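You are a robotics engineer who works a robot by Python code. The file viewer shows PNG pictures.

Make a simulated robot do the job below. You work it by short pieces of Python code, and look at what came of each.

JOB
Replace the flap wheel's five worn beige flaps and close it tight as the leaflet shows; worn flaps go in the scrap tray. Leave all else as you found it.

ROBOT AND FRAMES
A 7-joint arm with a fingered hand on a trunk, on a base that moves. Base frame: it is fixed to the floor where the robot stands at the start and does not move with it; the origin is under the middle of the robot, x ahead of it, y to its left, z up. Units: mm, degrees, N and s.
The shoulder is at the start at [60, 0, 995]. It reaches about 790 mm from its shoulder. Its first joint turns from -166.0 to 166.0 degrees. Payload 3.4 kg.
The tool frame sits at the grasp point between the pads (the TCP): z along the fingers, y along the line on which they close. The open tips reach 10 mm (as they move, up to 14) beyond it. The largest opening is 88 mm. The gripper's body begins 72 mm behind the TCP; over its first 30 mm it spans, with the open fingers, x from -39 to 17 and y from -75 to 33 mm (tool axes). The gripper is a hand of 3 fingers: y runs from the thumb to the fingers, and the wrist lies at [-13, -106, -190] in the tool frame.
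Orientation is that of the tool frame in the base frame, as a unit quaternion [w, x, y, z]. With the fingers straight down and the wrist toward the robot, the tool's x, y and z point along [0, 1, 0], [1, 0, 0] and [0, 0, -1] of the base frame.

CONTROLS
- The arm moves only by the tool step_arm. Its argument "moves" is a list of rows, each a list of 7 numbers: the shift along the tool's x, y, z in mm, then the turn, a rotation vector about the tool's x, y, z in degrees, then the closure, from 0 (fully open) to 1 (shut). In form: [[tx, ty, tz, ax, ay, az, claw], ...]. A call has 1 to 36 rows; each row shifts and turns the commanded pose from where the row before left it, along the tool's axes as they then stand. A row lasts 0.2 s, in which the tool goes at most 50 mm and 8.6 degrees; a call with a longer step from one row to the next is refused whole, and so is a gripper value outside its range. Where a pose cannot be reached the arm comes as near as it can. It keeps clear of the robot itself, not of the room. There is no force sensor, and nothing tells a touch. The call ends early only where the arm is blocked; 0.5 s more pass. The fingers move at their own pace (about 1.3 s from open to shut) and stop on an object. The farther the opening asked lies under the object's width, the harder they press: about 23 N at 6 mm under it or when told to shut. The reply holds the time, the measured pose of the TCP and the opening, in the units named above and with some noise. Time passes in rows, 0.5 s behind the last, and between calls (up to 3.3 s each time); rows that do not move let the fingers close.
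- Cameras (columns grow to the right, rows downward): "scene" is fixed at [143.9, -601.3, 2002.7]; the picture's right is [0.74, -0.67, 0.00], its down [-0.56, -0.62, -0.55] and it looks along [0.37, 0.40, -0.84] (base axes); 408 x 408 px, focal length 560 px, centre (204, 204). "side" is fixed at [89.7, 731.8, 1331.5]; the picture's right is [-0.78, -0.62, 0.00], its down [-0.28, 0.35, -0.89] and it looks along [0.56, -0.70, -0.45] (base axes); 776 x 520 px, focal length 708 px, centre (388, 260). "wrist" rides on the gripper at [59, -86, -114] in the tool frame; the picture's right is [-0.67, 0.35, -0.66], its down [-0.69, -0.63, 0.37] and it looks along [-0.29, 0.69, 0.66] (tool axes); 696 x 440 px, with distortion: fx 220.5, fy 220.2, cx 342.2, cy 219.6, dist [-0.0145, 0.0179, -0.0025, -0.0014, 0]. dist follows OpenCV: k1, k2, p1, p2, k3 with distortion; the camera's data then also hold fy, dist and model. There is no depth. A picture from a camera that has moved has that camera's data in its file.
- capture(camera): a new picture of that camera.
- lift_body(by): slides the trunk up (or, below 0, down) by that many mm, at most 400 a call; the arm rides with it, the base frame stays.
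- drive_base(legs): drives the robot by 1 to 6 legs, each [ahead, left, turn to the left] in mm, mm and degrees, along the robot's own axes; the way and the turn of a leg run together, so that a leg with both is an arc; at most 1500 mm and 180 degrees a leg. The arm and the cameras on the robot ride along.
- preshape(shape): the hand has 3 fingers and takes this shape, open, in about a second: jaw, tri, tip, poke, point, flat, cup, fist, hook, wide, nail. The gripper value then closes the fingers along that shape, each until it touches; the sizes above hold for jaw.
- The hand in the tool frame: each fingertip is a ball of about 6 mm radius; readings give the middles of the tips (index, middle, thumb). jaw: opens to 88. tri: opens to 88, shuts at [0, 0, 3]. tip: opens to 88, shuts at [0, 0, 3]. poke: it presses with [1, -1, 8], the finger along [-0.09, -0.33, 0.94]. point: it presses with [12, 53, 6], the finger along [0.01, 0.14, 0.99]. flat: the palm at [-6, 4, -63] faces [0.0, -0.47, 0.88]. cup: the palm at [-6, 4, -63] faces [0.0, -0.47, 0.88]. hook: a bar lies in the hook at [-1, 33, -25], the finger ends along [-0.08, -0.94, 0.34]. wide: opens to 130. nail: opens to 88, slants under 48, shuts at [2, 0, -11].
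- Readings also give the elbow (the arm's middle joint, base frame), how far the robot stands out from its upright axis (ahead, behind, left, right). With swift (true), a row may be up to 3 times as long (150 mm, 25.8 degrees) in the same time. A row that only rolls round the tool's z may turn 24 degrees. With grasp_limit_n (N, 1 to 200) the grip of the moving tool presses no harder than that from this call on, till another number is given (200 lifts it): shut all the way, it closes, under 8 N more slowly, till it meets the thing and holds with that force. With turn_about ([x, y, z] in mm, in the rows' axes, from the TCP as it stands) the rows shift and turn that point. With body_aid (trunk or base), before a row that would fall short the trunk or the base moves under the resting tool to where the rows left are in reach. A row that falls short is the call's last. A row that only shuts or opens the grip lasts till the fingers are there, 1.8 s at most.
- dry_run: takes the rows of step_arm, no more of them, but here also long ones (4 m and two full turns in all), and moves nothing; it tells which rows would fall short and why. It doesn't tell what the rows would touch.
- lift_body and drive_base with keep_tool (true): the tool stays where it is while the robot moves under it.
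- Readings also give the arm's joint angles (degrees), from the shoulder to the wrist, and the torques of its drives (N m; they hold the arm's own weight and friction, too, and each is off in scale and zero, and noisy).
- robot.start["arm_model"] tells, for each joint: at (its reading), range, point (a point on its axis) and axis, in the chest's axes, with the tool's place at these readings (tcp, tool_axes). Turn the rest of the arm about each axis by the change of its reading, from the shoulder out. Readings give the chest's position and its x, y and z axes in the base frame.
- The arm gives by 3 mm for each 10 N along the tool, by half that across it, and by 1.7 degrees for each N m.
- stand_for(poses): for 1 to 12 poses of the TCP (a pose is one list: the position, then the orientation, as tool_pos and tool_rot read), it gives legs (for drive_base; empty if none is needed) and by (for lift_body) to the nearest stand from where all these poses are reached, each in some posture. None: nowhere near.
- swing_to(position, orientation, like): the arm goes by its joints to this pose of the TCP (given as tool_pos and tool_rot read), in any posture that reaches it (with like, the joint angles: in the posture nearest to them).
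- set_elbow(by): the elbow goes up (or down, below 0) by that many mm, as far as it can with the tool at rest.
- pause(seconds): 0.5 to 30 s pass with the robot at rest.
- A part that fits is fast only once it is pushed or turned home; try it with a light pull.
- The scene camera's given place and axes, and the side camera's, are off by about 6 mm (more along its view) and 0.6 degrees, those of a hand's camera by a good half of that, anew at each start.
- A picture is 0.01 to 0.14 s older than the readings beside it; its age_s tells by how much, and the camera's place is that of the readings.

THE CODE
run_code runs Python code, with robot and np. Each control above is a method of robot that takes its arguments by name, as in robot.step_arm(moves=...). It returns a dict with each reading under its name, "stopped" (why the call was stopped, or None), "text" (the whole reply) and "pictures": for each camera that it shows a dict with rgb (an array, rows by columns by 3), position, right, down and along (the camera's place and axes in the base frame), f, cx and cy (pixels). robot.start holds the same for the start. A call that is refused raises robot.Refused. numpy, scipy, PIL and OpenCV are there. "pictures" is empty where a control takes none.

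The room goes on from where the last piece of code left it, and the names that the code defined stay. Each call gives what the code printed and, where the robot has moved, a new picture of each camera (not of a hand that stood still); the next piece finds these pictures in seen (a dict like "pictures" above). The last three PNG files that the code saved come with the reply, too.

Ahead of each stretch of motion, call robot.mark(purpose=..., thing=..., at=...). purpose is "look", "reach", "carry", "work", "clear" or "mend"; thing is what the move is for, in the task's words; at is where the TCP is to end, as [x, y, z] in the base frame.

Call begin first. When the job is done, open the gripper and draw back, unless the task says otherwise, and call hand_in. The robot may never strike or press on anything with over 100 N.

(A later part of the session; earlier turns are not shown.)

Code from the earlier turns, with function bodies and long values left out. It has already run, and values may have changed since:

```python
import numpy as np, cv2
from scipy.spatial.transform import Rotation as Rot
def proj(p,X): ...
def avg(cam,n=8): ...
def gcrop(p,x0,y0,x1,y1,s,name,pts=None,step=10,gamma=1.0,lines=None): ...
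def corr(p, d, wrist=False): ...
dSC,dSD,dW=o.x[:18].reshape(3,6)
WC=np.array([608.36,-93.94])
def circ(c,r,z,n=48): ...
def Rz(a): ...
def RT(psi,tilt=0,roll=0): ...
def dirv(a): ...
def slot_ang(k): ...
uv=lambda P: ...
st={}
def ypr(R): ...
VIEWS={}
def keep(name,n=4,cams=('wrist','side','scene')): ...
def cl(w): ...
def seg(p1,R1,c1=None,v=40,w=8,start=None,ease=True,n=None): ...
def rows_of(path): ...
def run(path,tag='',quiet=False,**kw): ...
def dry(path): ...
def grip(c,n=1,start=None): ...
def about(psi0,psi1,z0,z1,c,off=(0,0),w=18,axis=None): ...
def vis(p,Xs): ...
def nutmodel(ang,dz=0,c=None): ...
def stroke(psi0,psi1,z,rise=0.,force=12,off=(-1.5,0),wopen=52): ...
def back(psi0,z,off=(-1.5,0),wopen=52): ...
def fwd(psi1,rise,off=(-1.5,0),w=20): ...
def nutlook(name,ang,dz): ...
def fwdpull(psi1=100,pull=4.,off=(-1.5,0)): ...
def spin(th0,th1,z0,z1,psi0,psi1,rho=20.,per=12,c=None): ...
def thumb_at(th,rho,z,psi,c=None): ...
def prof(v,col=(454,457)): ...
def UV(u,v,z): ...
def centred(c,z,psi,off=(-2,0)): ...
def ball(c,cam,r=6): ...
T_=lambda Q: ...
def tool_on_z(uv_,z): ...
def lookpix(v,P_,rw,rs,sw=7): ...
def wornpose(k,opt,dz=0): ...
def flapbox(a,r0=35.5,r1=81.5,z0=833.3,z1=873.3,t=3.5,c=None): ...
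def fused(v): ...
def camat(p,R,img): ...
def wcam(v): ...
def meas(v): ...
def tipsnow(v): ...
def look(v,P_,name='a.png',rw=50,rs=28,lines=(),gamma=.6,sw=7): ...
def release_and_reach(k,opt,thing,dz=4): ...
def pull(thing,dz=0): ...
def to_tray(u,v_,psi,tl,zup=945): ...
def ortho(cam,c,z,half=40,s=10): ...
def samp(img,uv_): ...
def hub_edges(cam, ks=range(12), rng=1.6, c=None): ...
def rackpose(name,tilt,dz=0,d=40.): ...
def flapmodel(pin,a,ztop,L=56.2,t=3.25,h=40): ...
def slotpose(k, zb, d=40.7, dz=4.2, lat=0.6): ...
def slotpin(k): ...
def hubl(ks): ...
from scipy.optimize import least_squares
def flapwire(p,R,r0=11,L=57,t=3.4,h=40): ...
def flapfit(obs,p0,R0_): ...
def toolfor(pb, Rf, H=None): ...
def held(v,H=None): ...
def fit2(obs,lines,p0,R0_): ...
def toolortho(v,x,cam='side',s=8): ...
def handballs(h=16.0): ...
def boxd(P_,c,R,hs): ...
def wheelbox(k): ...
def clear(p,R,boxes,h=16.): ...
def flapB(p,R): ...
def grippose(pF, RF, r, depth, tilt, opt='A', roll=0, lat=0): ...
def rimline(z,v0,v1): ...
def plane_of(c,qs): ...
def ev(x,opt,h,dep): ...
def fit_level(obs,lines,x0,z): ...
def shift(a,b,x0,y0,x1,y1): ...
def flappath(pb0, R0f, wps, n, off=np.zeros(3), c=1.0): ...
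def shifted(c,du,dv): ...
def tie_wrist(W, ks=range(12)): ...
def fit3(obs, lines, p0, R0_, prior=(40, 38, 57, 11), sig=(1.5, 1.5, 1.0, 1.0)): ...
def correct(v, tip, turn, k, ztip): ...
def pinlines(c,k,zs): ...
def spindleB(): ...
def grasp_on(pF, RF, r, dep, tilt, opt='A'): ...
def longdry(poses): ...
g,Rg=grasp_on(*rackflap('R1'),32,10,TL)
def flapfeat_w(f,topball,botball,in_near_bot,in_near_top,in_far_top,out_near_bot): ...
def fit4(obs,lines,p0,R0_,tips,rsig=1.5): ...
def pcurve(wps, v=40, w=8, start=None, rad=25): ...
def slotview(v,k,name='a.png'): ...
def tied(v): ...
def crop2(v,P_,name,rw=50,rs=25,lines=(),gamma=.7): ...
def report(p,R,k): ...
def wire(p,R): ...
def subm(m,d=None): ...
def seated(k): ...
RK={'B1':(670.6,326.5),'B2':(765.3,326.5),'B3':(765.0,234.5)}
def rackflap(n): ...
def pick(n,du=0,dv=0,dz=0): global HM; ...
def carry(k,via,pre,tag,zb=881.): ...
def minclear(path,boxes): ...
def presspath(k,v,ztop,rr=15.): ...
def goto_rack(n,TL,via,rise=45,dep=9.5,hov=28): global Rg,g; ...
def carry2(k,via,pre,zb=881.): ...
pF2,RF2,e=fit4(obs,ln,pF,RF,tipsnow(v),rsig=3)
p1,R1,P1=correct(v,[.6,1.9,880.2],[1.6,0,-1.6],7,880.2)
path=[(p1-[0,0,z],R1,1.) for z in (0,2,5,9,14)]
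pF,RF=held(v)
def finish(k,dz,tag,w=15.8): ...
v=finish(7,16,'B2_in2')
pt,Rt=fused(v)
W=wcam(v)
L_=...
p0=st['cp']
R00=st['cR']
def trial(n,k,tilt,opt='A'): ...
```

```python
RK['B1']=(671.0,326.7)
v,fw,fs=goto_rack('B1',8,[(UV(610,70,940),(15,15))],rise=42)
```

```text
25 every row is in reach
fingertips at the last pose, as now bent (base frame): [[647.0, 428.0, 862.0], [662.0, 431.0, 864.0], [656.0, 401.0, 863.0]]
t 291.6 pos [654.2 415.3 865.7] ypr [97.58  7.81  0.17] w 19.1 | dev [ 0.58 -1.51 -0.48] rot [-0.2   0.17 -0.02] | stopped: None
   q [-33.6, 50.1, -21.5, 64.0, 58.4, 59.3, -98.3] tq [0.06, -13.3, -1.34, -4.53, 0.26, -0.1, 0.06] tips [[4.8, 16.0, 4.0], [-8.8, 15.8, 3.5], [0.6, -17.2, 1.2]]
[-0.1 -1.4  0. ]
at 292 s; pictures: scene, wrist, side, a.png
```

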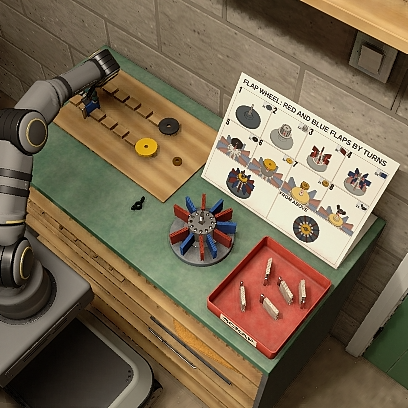

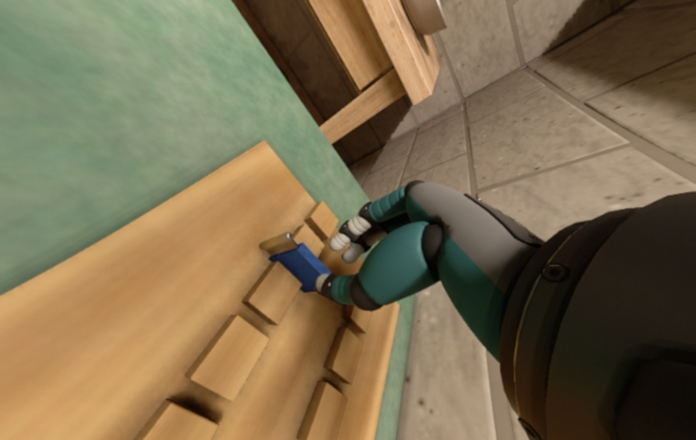

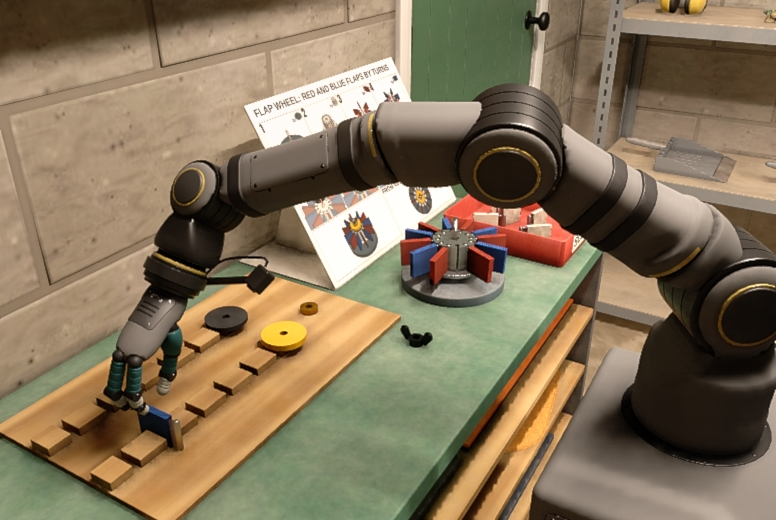

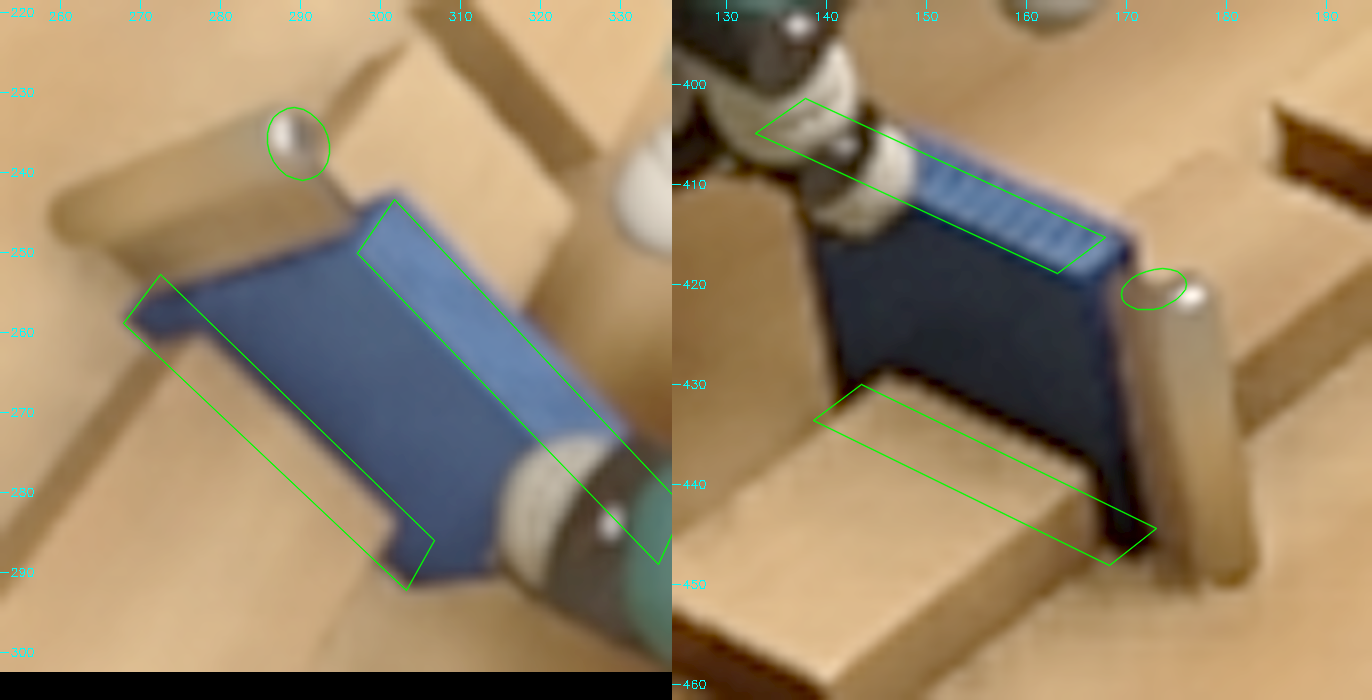

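```python
v,fw,fs=pick('B1',-.3,.6,-.5)
g0=st['cp'];robot.mark(purpose='carry',thing='new blue flap',at=[float(x) for x in slotpin(9)+32*dirv(slot_ang(9))+[0,0,908]])
run([(g0+[0,0,z],Rg,1.) for z in (2,5,10,17)],'lift B1')
v=keep('lift_B1',cams=('wrist','side'));pF,RF=held(v)
fw,fs=look(v,pF+RF@np.array([22,0,-18]),name='b.png',rw=50,rs=35)
```

```text
t 294.2 pos [653.5 416.7 838.9] ypr [97.58  7.92  0.18] w 4.1 | dev [ 0.16 -1.67  1.23] rot [-0.19  0.05 -0.02] | stopped: None
   q [-33.0, 52.4, -19.8, 65.1, 59.5, 56.4, -100.9] tq [-0.37, -13.36, -1.52, -4.53, 0.29, -0.01, 0.05] tips [[2.7, 6.4, 3.1], [-9.4, 6.4, 3.6], [0.0, -8.6, 2.5]]
[array([ 29.3,   6.1, -10.8]), array([41.3,  6.1, -9.6]), array([31.9, -8.9, -9.8])]
t 295.4 pos [653.  417.5 854.3] ypr [97.59  7.93  0.07] w 4.2 | dev [-0.34 -0.87 -0.37] rot [-0.07  0.06 -0.01] | stopped: None
   q [-33.2, 51.0, -20.3, 64.4, 58.4, 57.7, -99.1] tq [-0.25, -13.68, -1.67, -4.87, 0.15, 0.03, 0.11] tips [[2.7, 6.4, 3.1], [-9.4, 6.4, 3.6], [0.0, -8.6, 2.5]]
at 295 s; pictures: scene, wrist, side, a.png, b.png
```

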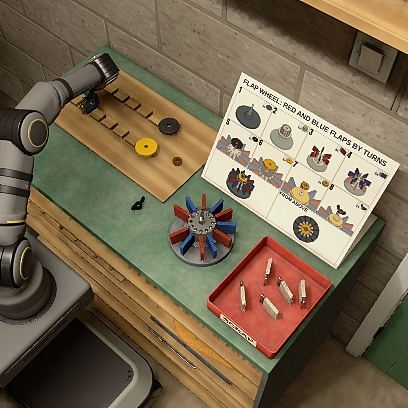

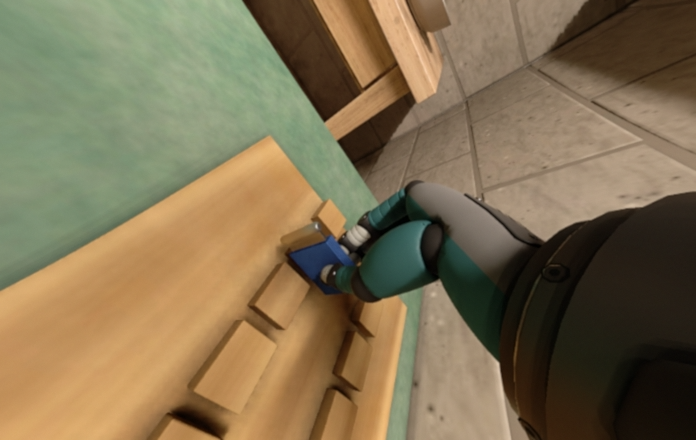

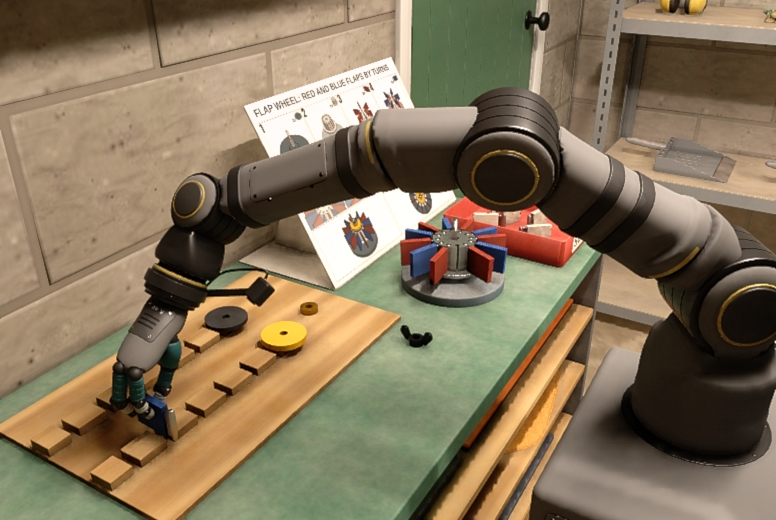

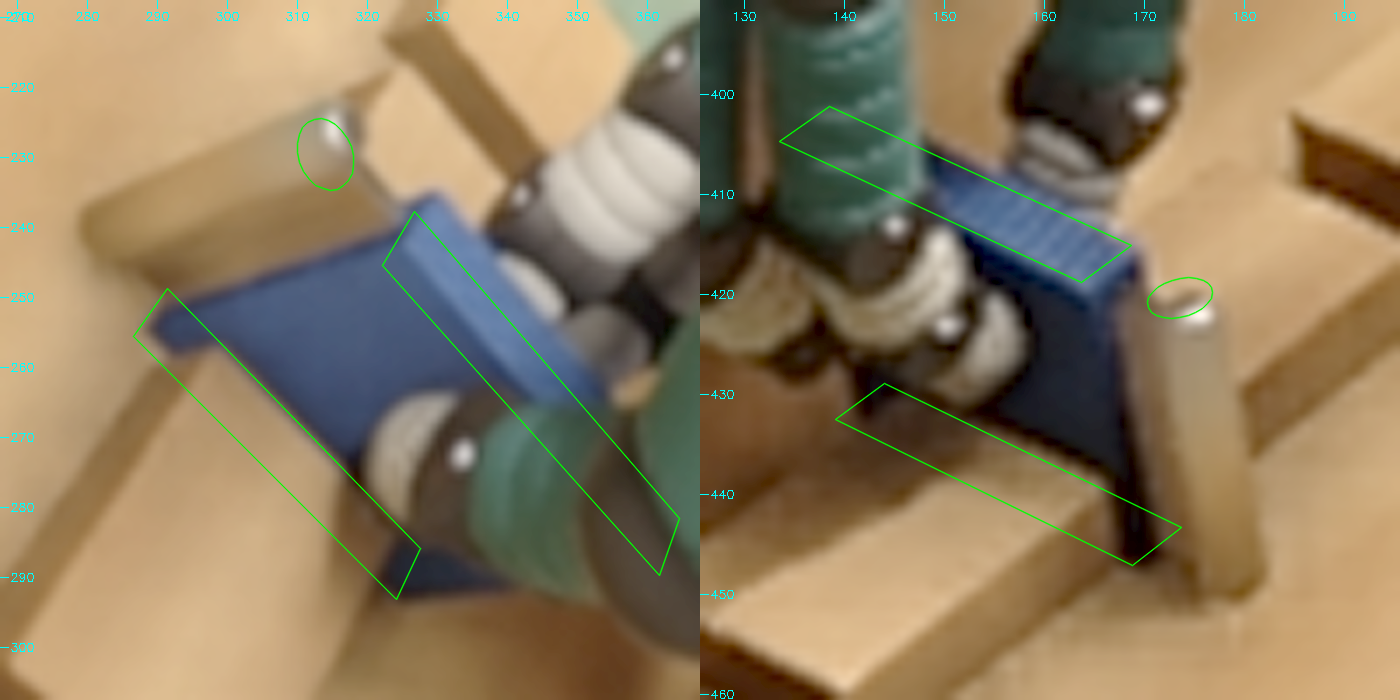

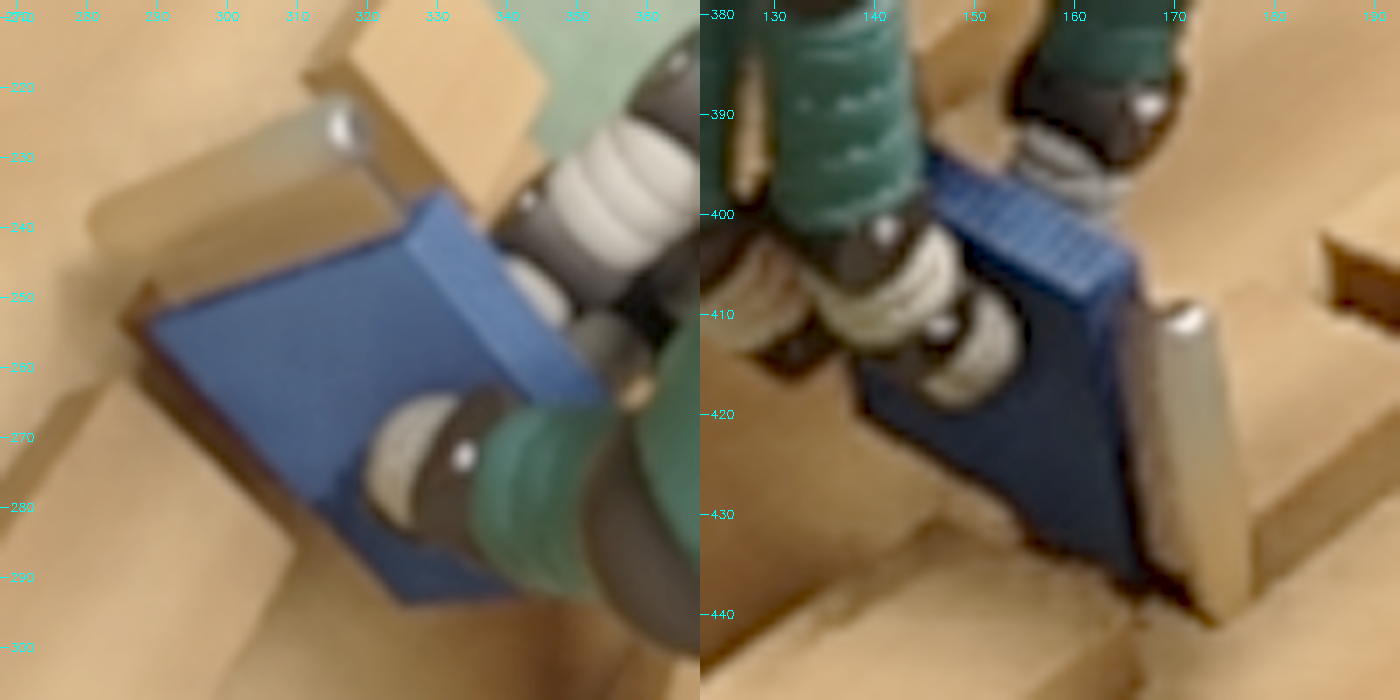

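```python
obs=flapfeat_w(fw,(332,133),(118,222),(147,327),(405,237),(440,188),(402,607))
pF2,RF2,e=fit4(obs,[],pF,RF,tipsnow(v),rsig=3);print(e,np.round(uv(pF2),1),np.degrees(Rot.from_matrix(Rz(7.6).T@RF2).as_rotvec()).round(1),[(RF2.T@(t-pF2)).round(1) for t in tipsnow(v)])
pt,Rt=fused(v);HM=dict(R=Rt.T@RF2,p=Rt.T@(pF2-pt))
def carry3(k,via,pre,zb=881.,w=8.4):
    t,Rt0=toolfor(slotpin(k)+[0,0,zb],Rz(slot_ang(k)));p0=st['cp'];R0_=st['cR']
    path=pcurve([(p0+[0,0,35],(90,8),1)]+[(p,a,1) for p,a in via]+[(t+pre,Rt0,1)],v=42,w=w,rad=22)
    path+=pcurve([(t+[0,0,pre[2]*.7],Rt0,1),(t,Rt0,1)],v=15,start=path[-1],rad=12)
    print(len(path),t.round(1),np.round(ypr(Rt0),1));return path
path=carry3(9,[(UV(610,110,935),(-20,8))],np.array([-4,10,22.]));dry(path)
print(minclear(path,[spindleB()]+[wheelbox(k) for k in (8,10,11)]))
print(robot.dry_run(moves=rows_of(path[1::2]+[path[-1],(path[-1][0]-[0,0,36],path[-1][1],1.)]))['text'][:200])
```

```text
[-0.1  0.2 -0.6  0.  -0.  -0.9  0.6  0.2 -0.4  0.1  0.5  0.5 -0.4 -0.5 -0.3 -1.1] [670.2 328.6 864.9] [-1.5 -0.7 -3.4] [array([ 29.3,   7.3, -14.1]), array([ 41.4,   8. , -13. ]), array([ 32.8,  -7.6, -13.5])]
32 [568.3 -51.2 910.2] [-134.     7.3   -1.4]
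every row is in reach
fingertips at the last pose, as now bent (base frame): [[567.0, -58.0, 907.0], [558.0, -50.0, 909.0], [575.0, -45.0, 908.0]]
[16.1 16.  16.  28.3]
every row is in reach
fingertips at the last pose, as now bent (base frame): [[567.0, -58.0, 871.0], [558.0, -50.0, 873.0], [575.0, -45.0, 872.0]]
at 295 s; pictures: scene, wrist, side
```

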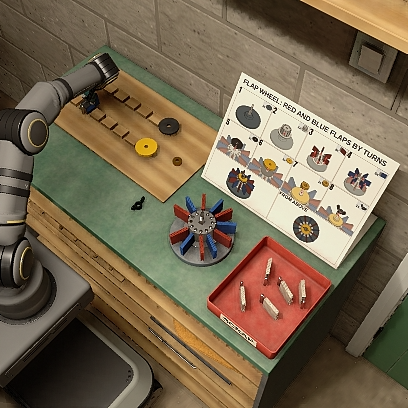

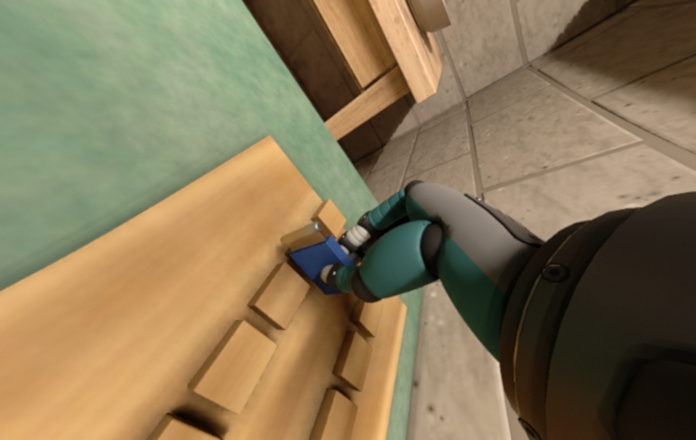

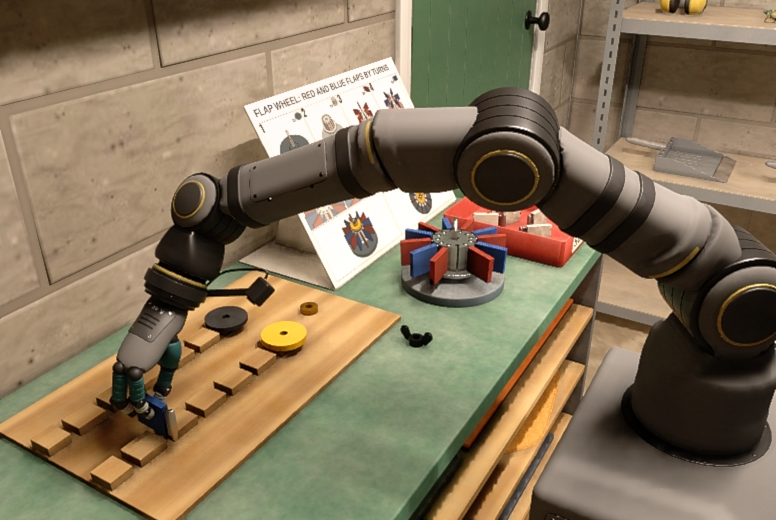

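```python
robot.mark(purpose='carry',thing='new blue flap',at=[float(x) for x in path[-1][0]])
run(path,'B1 to k9')
v=keep('B1_over',n=10,cams=('wrist','side'));print((meas(v)-st['cp']).round(1))
fw,fs=slotview(v,9);pF,RF=held(v)
gw,gs=crop2(v,pF+RF@np.array([24,0,-22]),'b.png')
```

```text
t 302.3 pos [568.8 -52.7 909.7] ypr [-133.67    7.54   -1.54] w 2.5 | dev [ 0.46 -1.48 -0.48] rot [0.06 0.21 0.37] | stopped: None
   q [-36.1, 72.9, -91.9, 85.5, 34.2, 99.2, 84.5] tq [-0.08, -9.62, -6.59, -1.72, -0.41, -0.13, 0.13] tips [[5.1, 6.0, 3.2], [-10.3, 7.1, 2.8], [0.0, -8.6, 2.5]]
[ 0.6 -1.2  0.4]
tie (np.float64(0.81), np.float64(0.45), np.float64(0.24), 206)
tip ball radial,lateral,z [ -1.19   0.15 884.76] turn (roll,pitch,yaw) [ 0.  -0.2  0.3]
balls at [[574.0, 237.0], [236.0, 376.0]]
balls at [[1146.0, 205.0], [1129.0, 534.0]]
at 302 s; pictures: scene, wrist, side, a.png, b.png
```

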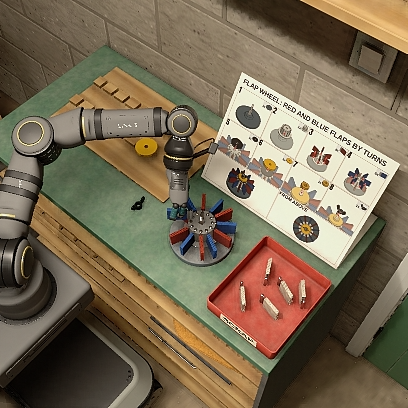

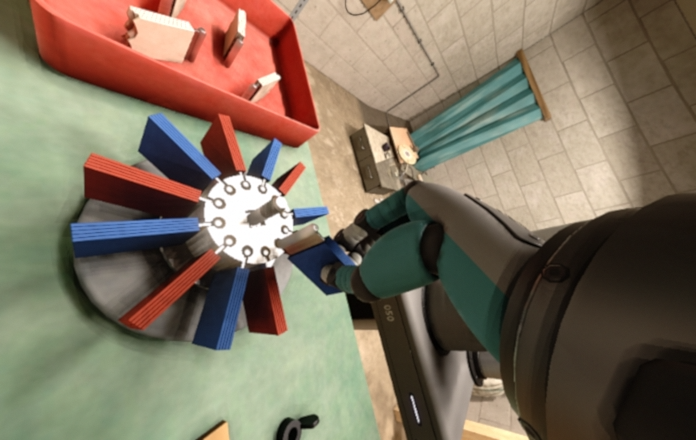

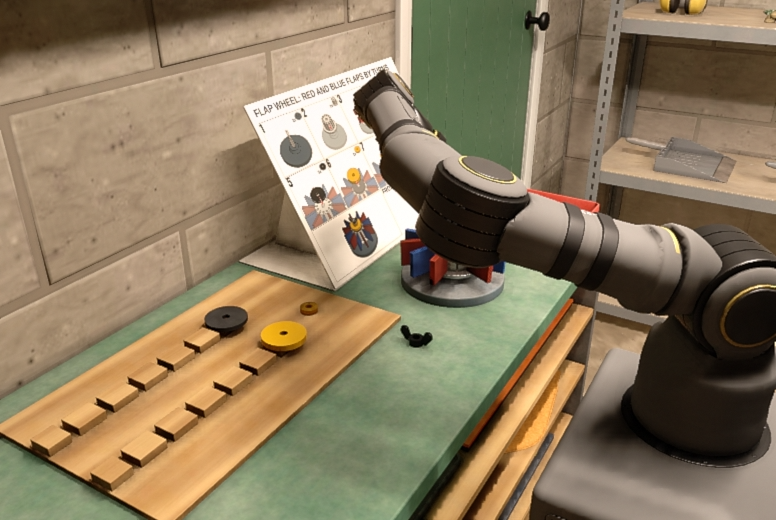

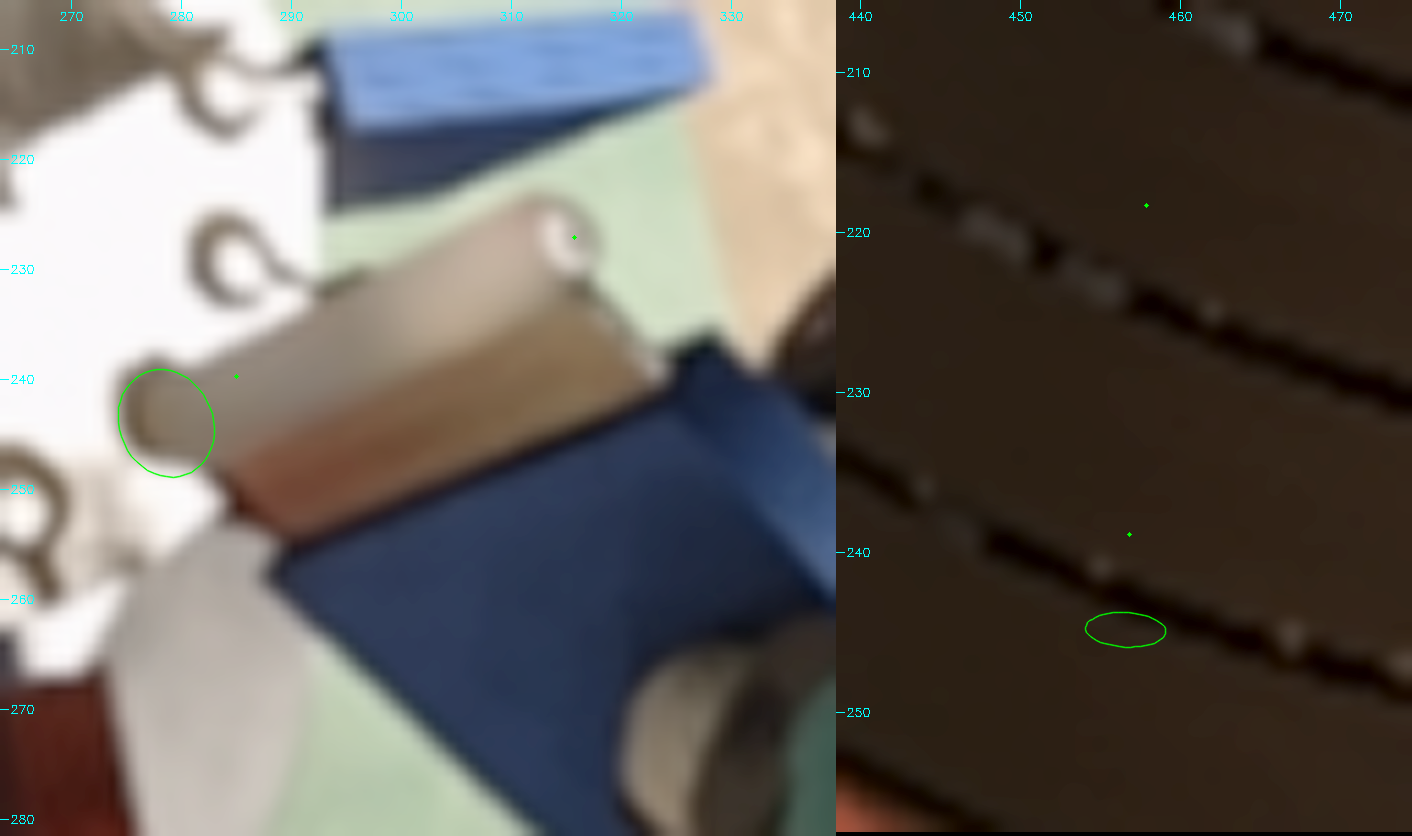

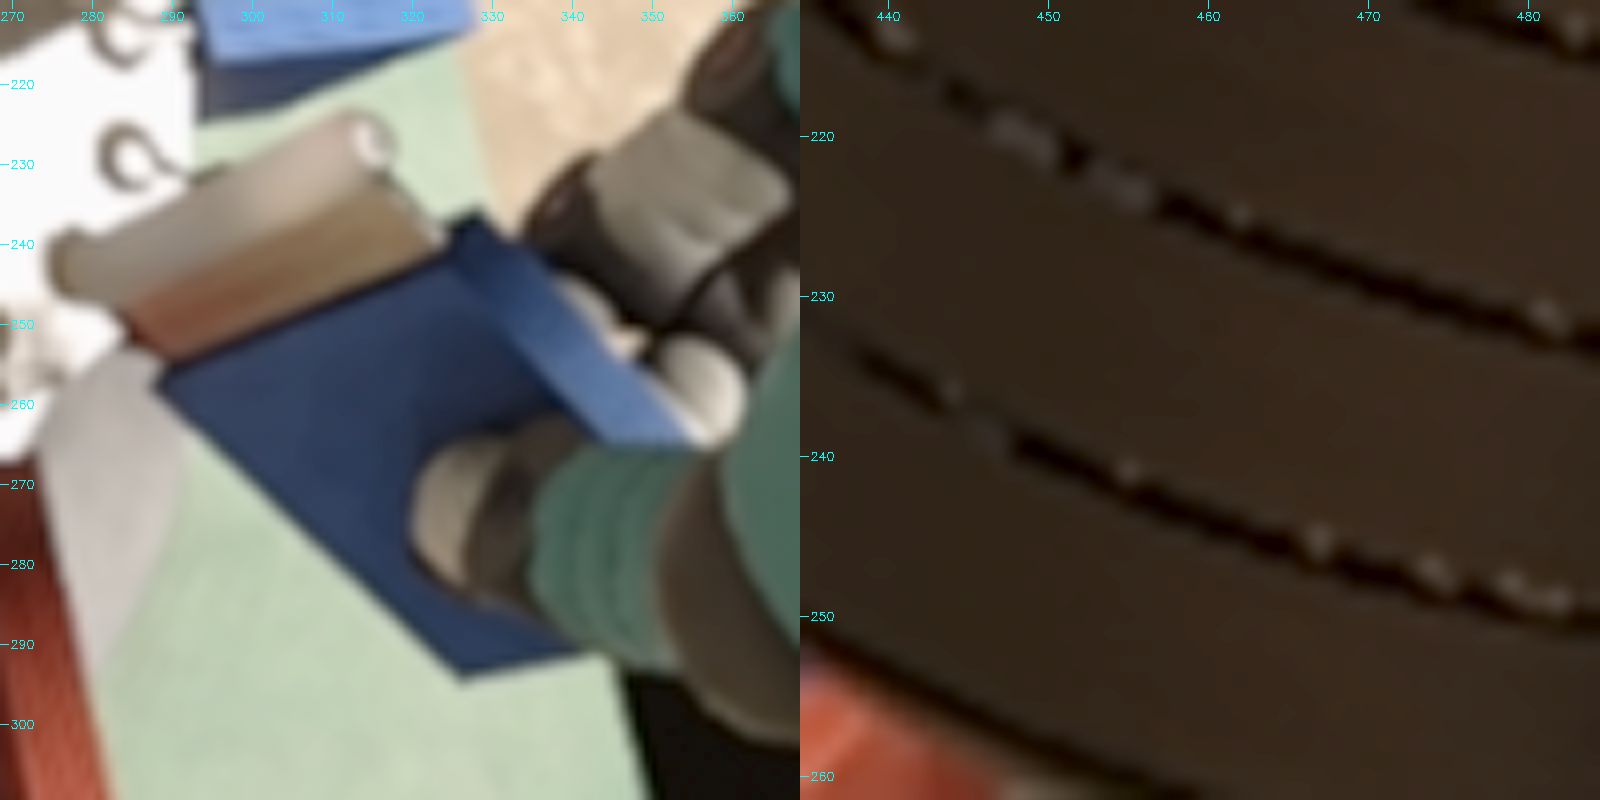

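```python
def fit5(obs,lines,p0,R0_,tips,pinch,rsig=4.,psig=.8):
    # wrist only: the pinch point keeps its place on the flap
    def res(x):
        R=Rot.from_rotvec(x[3:6]).as_matrix()@R0_;p=p0+x[:3]
        r=[(proj(c,p+R@subm(m))[0]-q)/.4 for m,(c,q) in obs]
        for m0,m1,(c,q) in lines:
            a,b=proj(c,[p+R@subm(m0),p+R@subm(m1)]);t=(b-a)/np.linalg.norm(b-a);r.append([(t[0]*(q-a)[1]-t[1]*(q-a)[0])/.4])
        T=np.array([R.T@(t-p) for t in tips]);pc=.3*T[0]+.2*T[1]+.5*T[2]
        return np.concatenate(r+[(pc-pinch)/np.array([psig,.5,psig]),np.degrees(x[3:6])/rsig])
    s=least_squares(res,np.zeros(6));R=Rot.from_rotvec(s.x[3:6]).as_matrix()@R0_
    return p0+s.x[:3],R,s.fun.round(1)
PINCH=.3*np.array([29.3,7.3,-14.1])+.2*np.array([41.4,8,-13.])+.5*np.array([32.8,-7.6,-13.5]);PINCH[1]=-.4
obs=[((0,0,-3),fw(546,249)),((0,0,-37),fw(190,417)),((11,-3.5,-40),fw(262,573)),((11,-3.5,0),fw(668,400)),((11,3.5,0),fw(713,328)),((57,-3.5,-40),gw(462,685))]
ln=[((11,-3.5,0),(57,-3.5,0),gw(605,443)),((11,3.5,0),(57,3.5,0),gw(690,440)),((57,-3.5,-40),(57,-3.5,0),gw(590,655)),((11,-3.5,-40),(57,-3.5,-40),gw(310,536))]
for ps in (.8,3):
    pF2,RF2,e=fit5(obs,ln,pF,RF,tipsnow(v),PINCH,psig=ps);print(e);tip,turn=report(pF2,RF2,9)
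C_=corr(avg('scene',24),dSC)
gcrop(C_,165,190,225,240,18,'b.png',gamma=.7,lines=[proj(C_,l) for l in wire(pF2,RF2)+[circ(WC,33,875.6)]])
gcrop(C_,165,190,225,240,18,'c.png',gamma=.7)
crop2(v,pF+RF@np.array([24,0,-22]),'a.png',lines=wire(pF2,RF2)+hubl([9]));
```

```text
[-1.4  0.4  1.8 -0.7 -1.  -0.2  0.4  1.3 -0.1 -0.8 -0.2 -0.4  1.8 -0.1 -0.7 -0.8 -0.1  0.4  1.   0.7 -0.3  0.9]
tip ball radial,lateral,z [ -1.01  -2.97 883.38] turn (roll,pitch,yaw) [-3.  -1.4  3.8]
[-1.4  0.5  1.9 -0.6 -0.9 -0.2  0.4  1.2 -0.2 -0.8 -0.4 -0.3  1.8 -0.2 -0.6 -0.8 -0.1  0.   0.4  0.8 -0.4  0.8]
tip ball radial,lateral,z [ -0.88  -2.76 883.08] turn (roll,pitch,yaw) [-3.1 -1.4  3.7]
at 302 s; pictures: b.png, c.png, a.png
```

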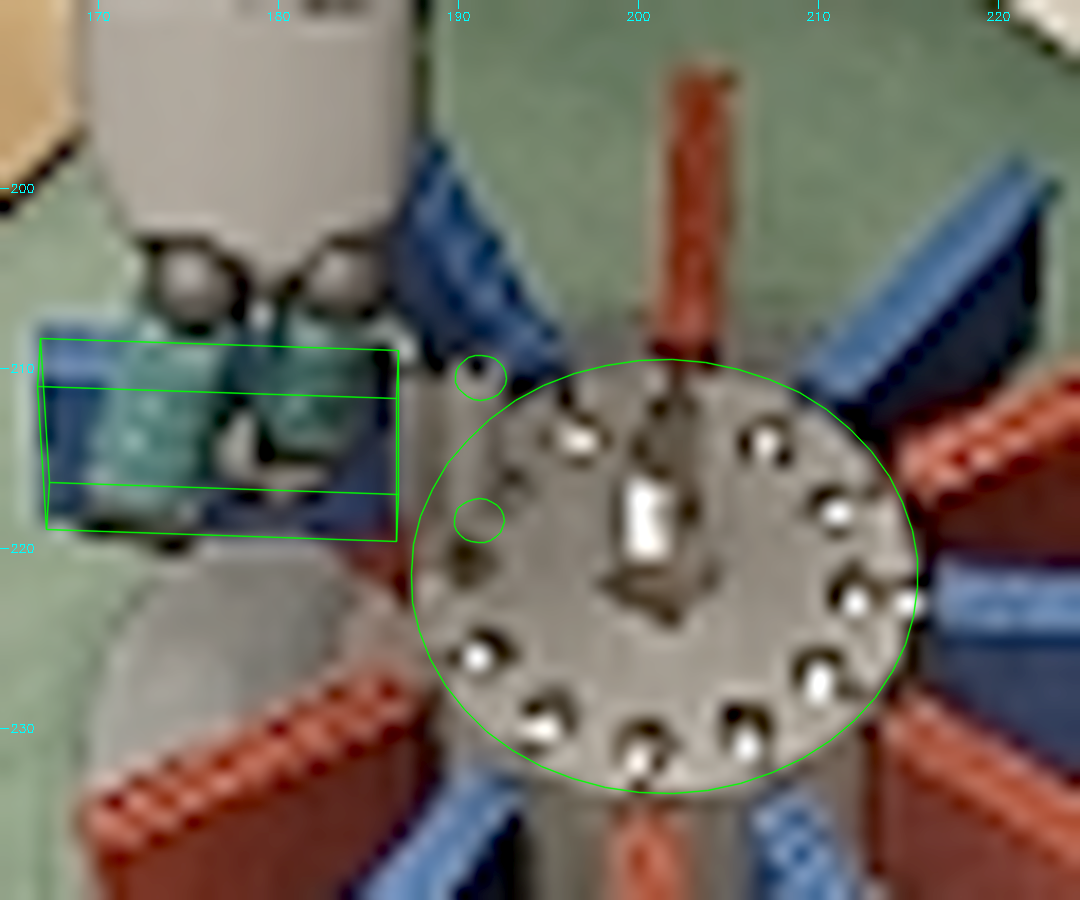

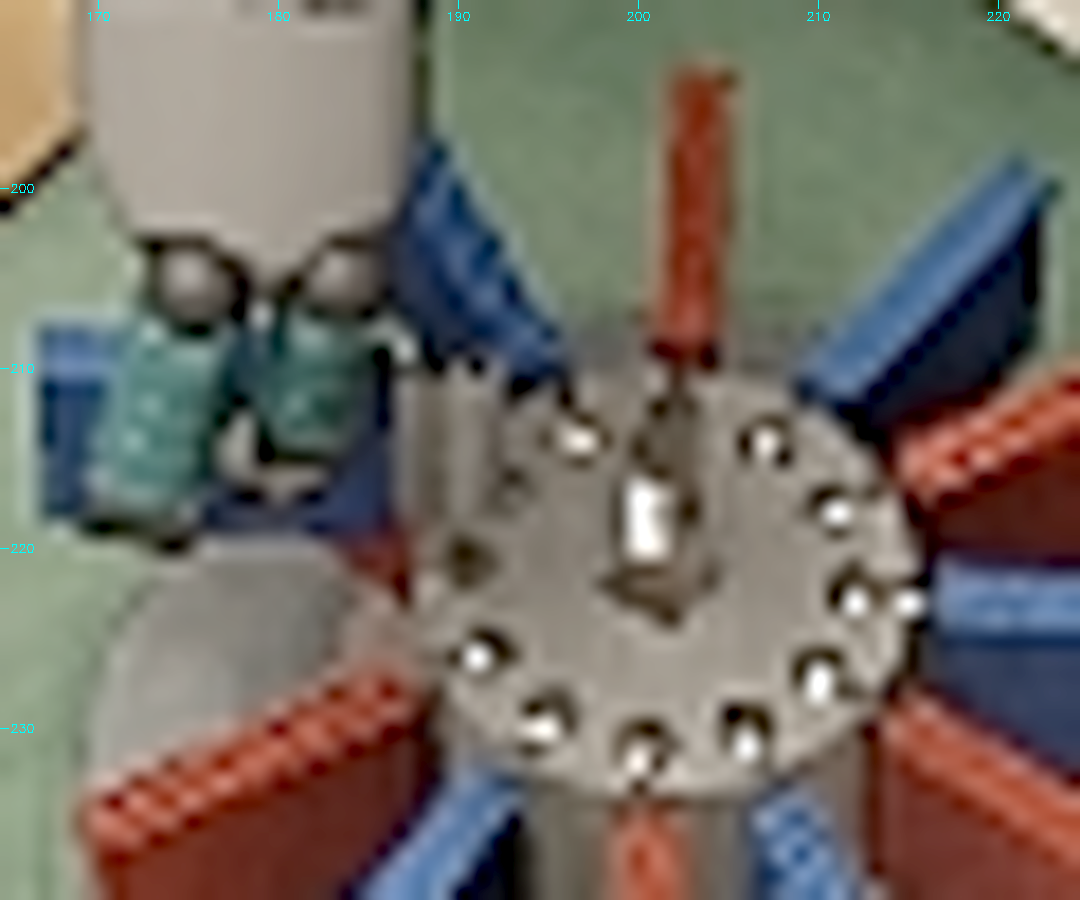

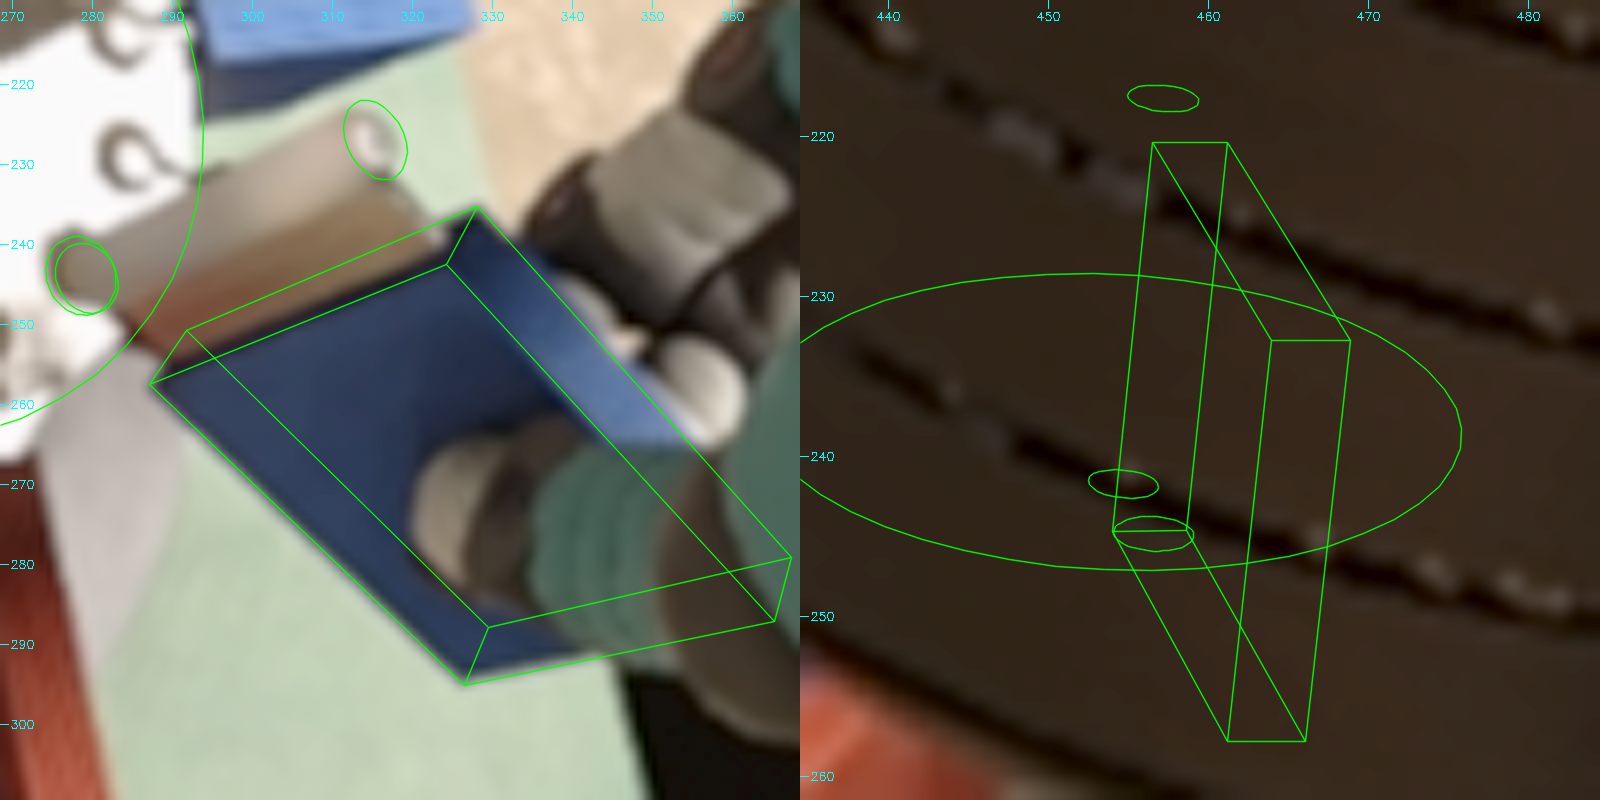

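```python
W2=tied(v)[0];dr=W2['position']-(pF2-30*RF2[:,2]);dr/=np.linalg.norm(dr);pF2=pF2+.9*dr;tip,turn=report(pF2,RF2,9)
pt,Rt=fused(v);HM=dict(R=Rt.T@RF2,p=Rt.T@(pF2-pt))
T=np.array([RF2.T@(t-pF2) for t in tipsnow(v)]);PINCH=.3*T[0]+.2*T[1]+.5*T[2];print(PINCH)
p1,R1,P1=correct(v,tip,turn*.9,9,880.0)
path=[(p1+[0,0,2.5],R1,1.),(p1,R1,1.)]
dry(path+[(p1-[0,0,16],R1,1.),(p1-[0,0,32],R1,1.)])
run(path,'B1 mouth')
v=keep('B1_mouth',n=10,cams=('wrist','side'));print((meas(v)-st['cp']).round(1))
fw,fs=slotview(v,9);pF,RF=held(v)
gw,gs=crop2(v,pF+RF@np.array([24,0,-22]),'b.png')
```

```text
tip ball radial,lateral,z [ -1.09  -3.26 883.79] turn (roll,pitch,yaw) [-3.1 -1.4  3.7]
[ 33.45   0.13 -13.17]
every row is in reach
fingertips at the last pose, as now bent (base frame): [[567.0, -59.0, 871.0], [556.0, -48.0, 872.0], [574.0, -44.0, 871.0]]
t 303.5 pos [568.6 -50.4 906.6] ypr [-137.39    6.14   -4.57] w 2.5 | dev [ 1.51 -0.51  0.82] rot [-0.2   0.19  0.05] | stopped: None
   q [-35.8, 75.0, -91.8, 84.1, 33.8, 101.4, 88.7] tq [-0.45, -9.75, -6.54, -1.65, -0.43, -0.03, 0.13] tips [[5.1, 6.0, 3.2], [-10.3, 7.1, 2.8], [0.0, -8.6, 2.5]]
[ 0.4 -0.5  0.8]
tie (np.float64(0.6), np.float64(0.86), np.float64(0.34), 204)
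tip ball radial,lateral,z [  0.53  -0.14 880.47] turn (roll,pitch,yaw) [-0.1 -0.   0.1]
balls at [[572.0, 222.0], [229.0, 386.0]]
balls at [[1145.0, 208.0], [1127.0, 536.0]]
at 303 s; pictures: scene, wrist, side, a.png, b.png
```

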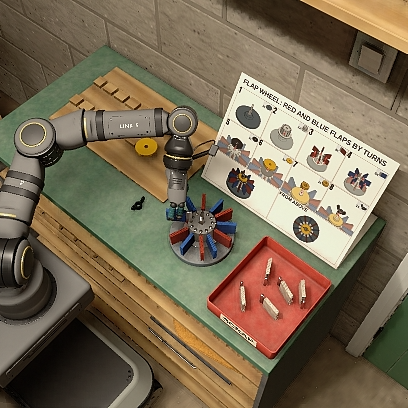

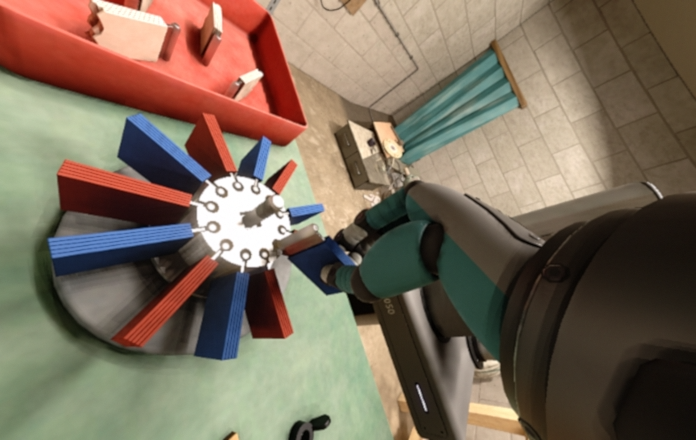

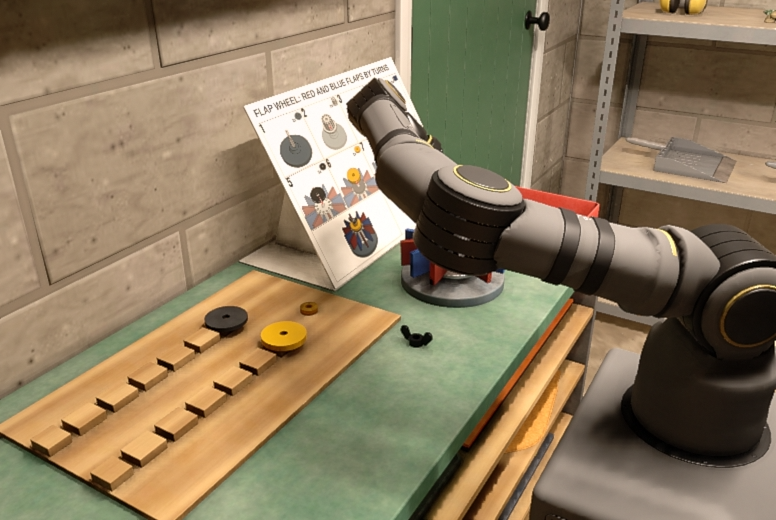

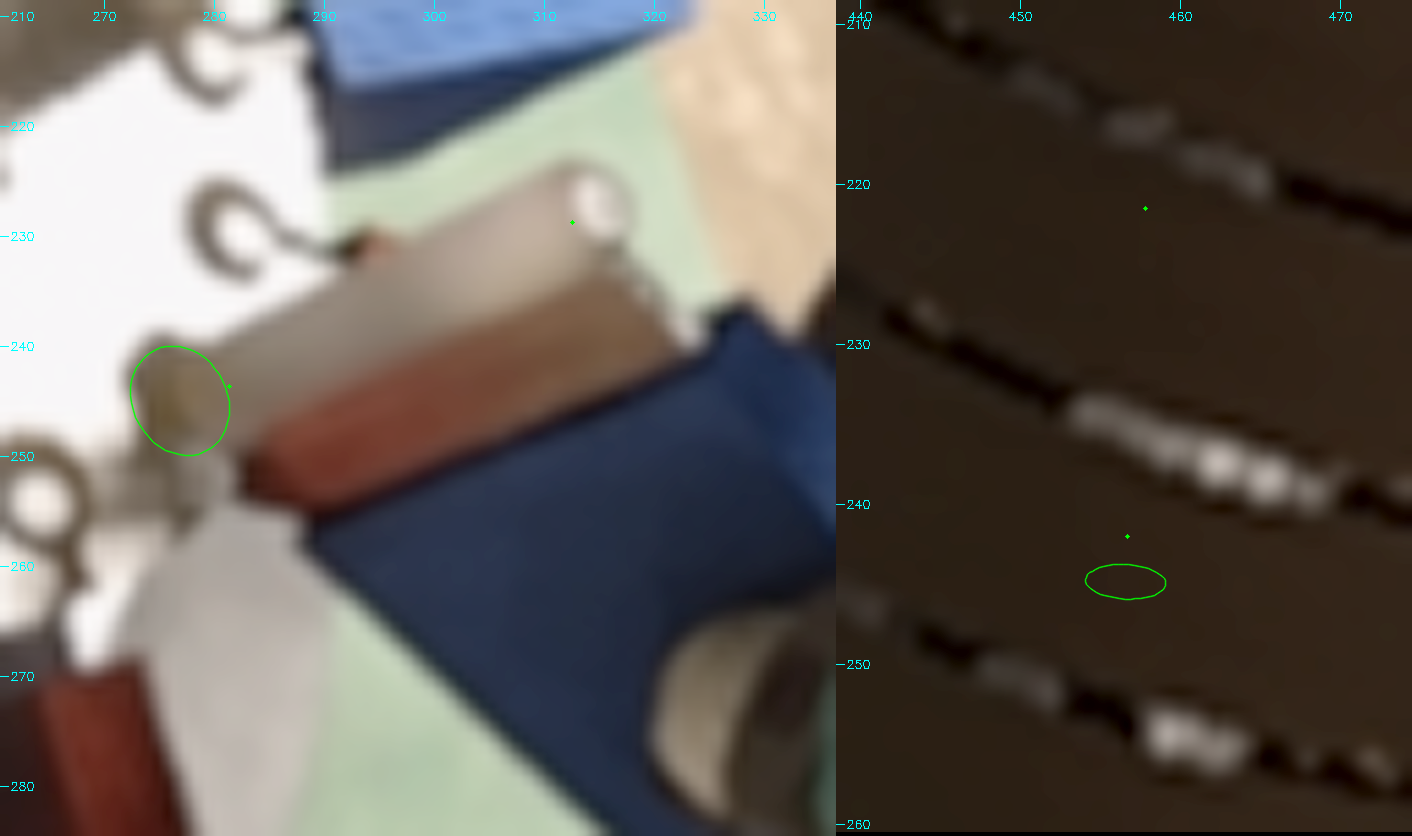

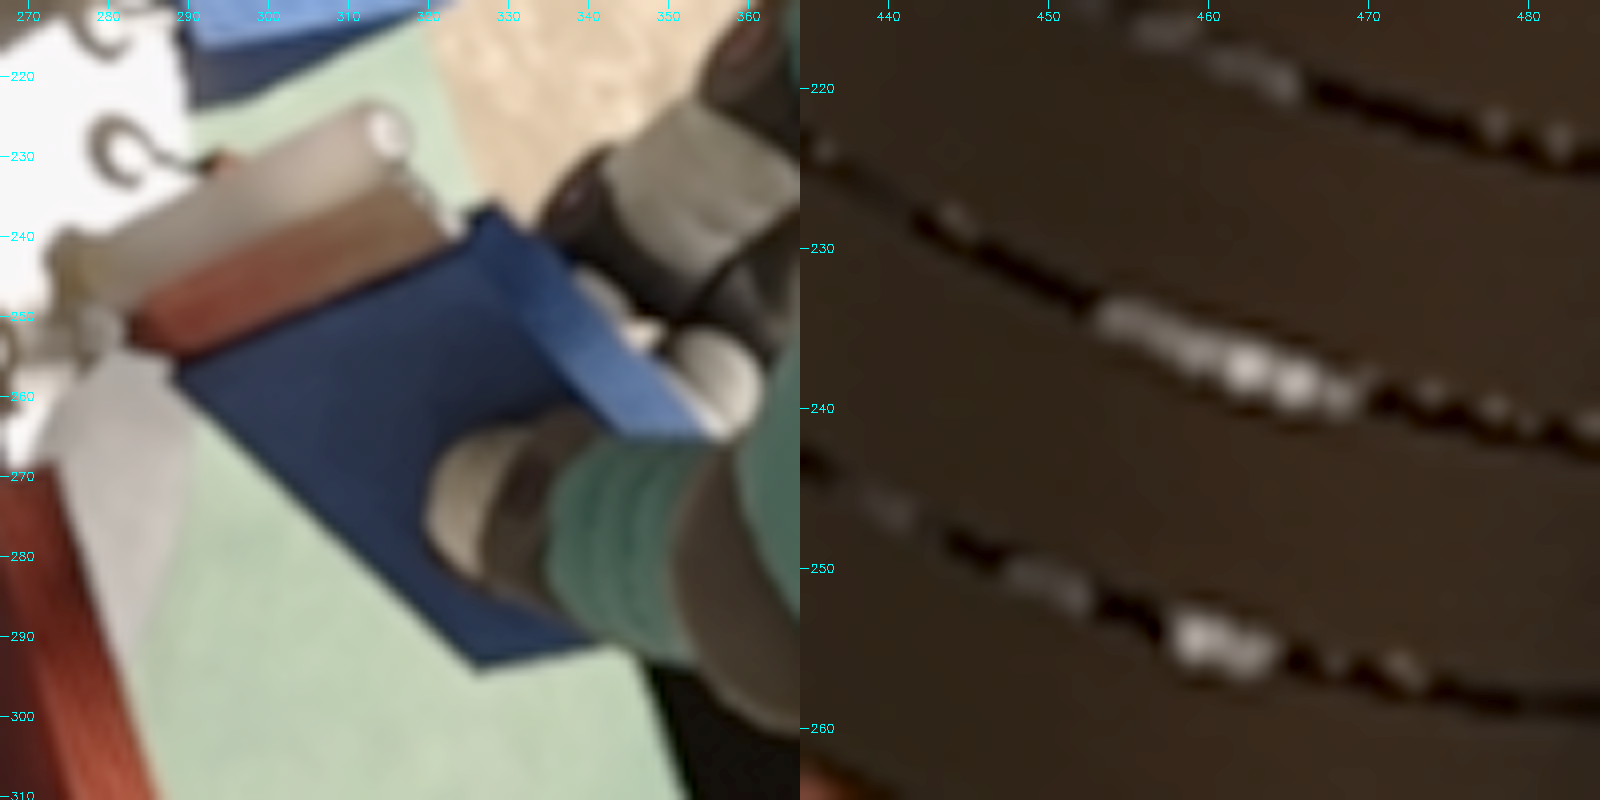

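```python
p1,R1,P1=correct(v,[.6,0,880.5],[0,0,0],9,880.5)
robot.mark(purpose='work',thing='new blue flap',at=[float(x) for x in p1-[0,0,31]])
path=[(p1-[0,0,z],R1,1.) for z in (1,3,5.5,9,13.5)]
run(path,'B1 in 1')
v=keep('B1_in1',n=6,cams=('wrist','side'));print((meas(v)-st['cp']).round(1))
pF,RF=held(v);report(pF,RF,9)
crop2(v,pF+RF@np.array([24,0,-22]),'a.png',lines=wire(pF,RF)[:3]+hubl([9]));
pt,Rt=fused(v)
for dz in (14,17,20): print(dz,np.round(clear(pt-[0,0,dz],Rt,[wheelbox(8),wheelbox(10),spindleB()],13.5),1))
```

```text
t 304.9 pos [568.6 -52.4 892.6] ypr [-137.29    6.19   -4.47] w 2.6 | dev [ 1.1  -2.07  0.32] rot [-0.08  0.14  0.15] | stopped: None
   q [-35.7, 76.0, -90.4, 84.9, 34.8, 99.9, 89.4] tq [-0.07, -9.68, -6.68, -1.06, -0.49, -0.06, 0.15] tips [[2.8, 5.7, 3.0], [-10.3, 7.1, 2.8], [-0.8, -8.6, 1.8]]
[ 0.3 -2.1  0.1]
tip ball radial,lateral,z [ -1.25   1.   866.33] turn (roll,pitch,yaw) [-0.2  0.   0.2]
14 [ 2.7  7.  42.9]
17 [ 0.7  5.2 42.2]
20 [-1.2  3.2 41.7]
at 305 s; pictures: scene, wrist, side, a.png
```

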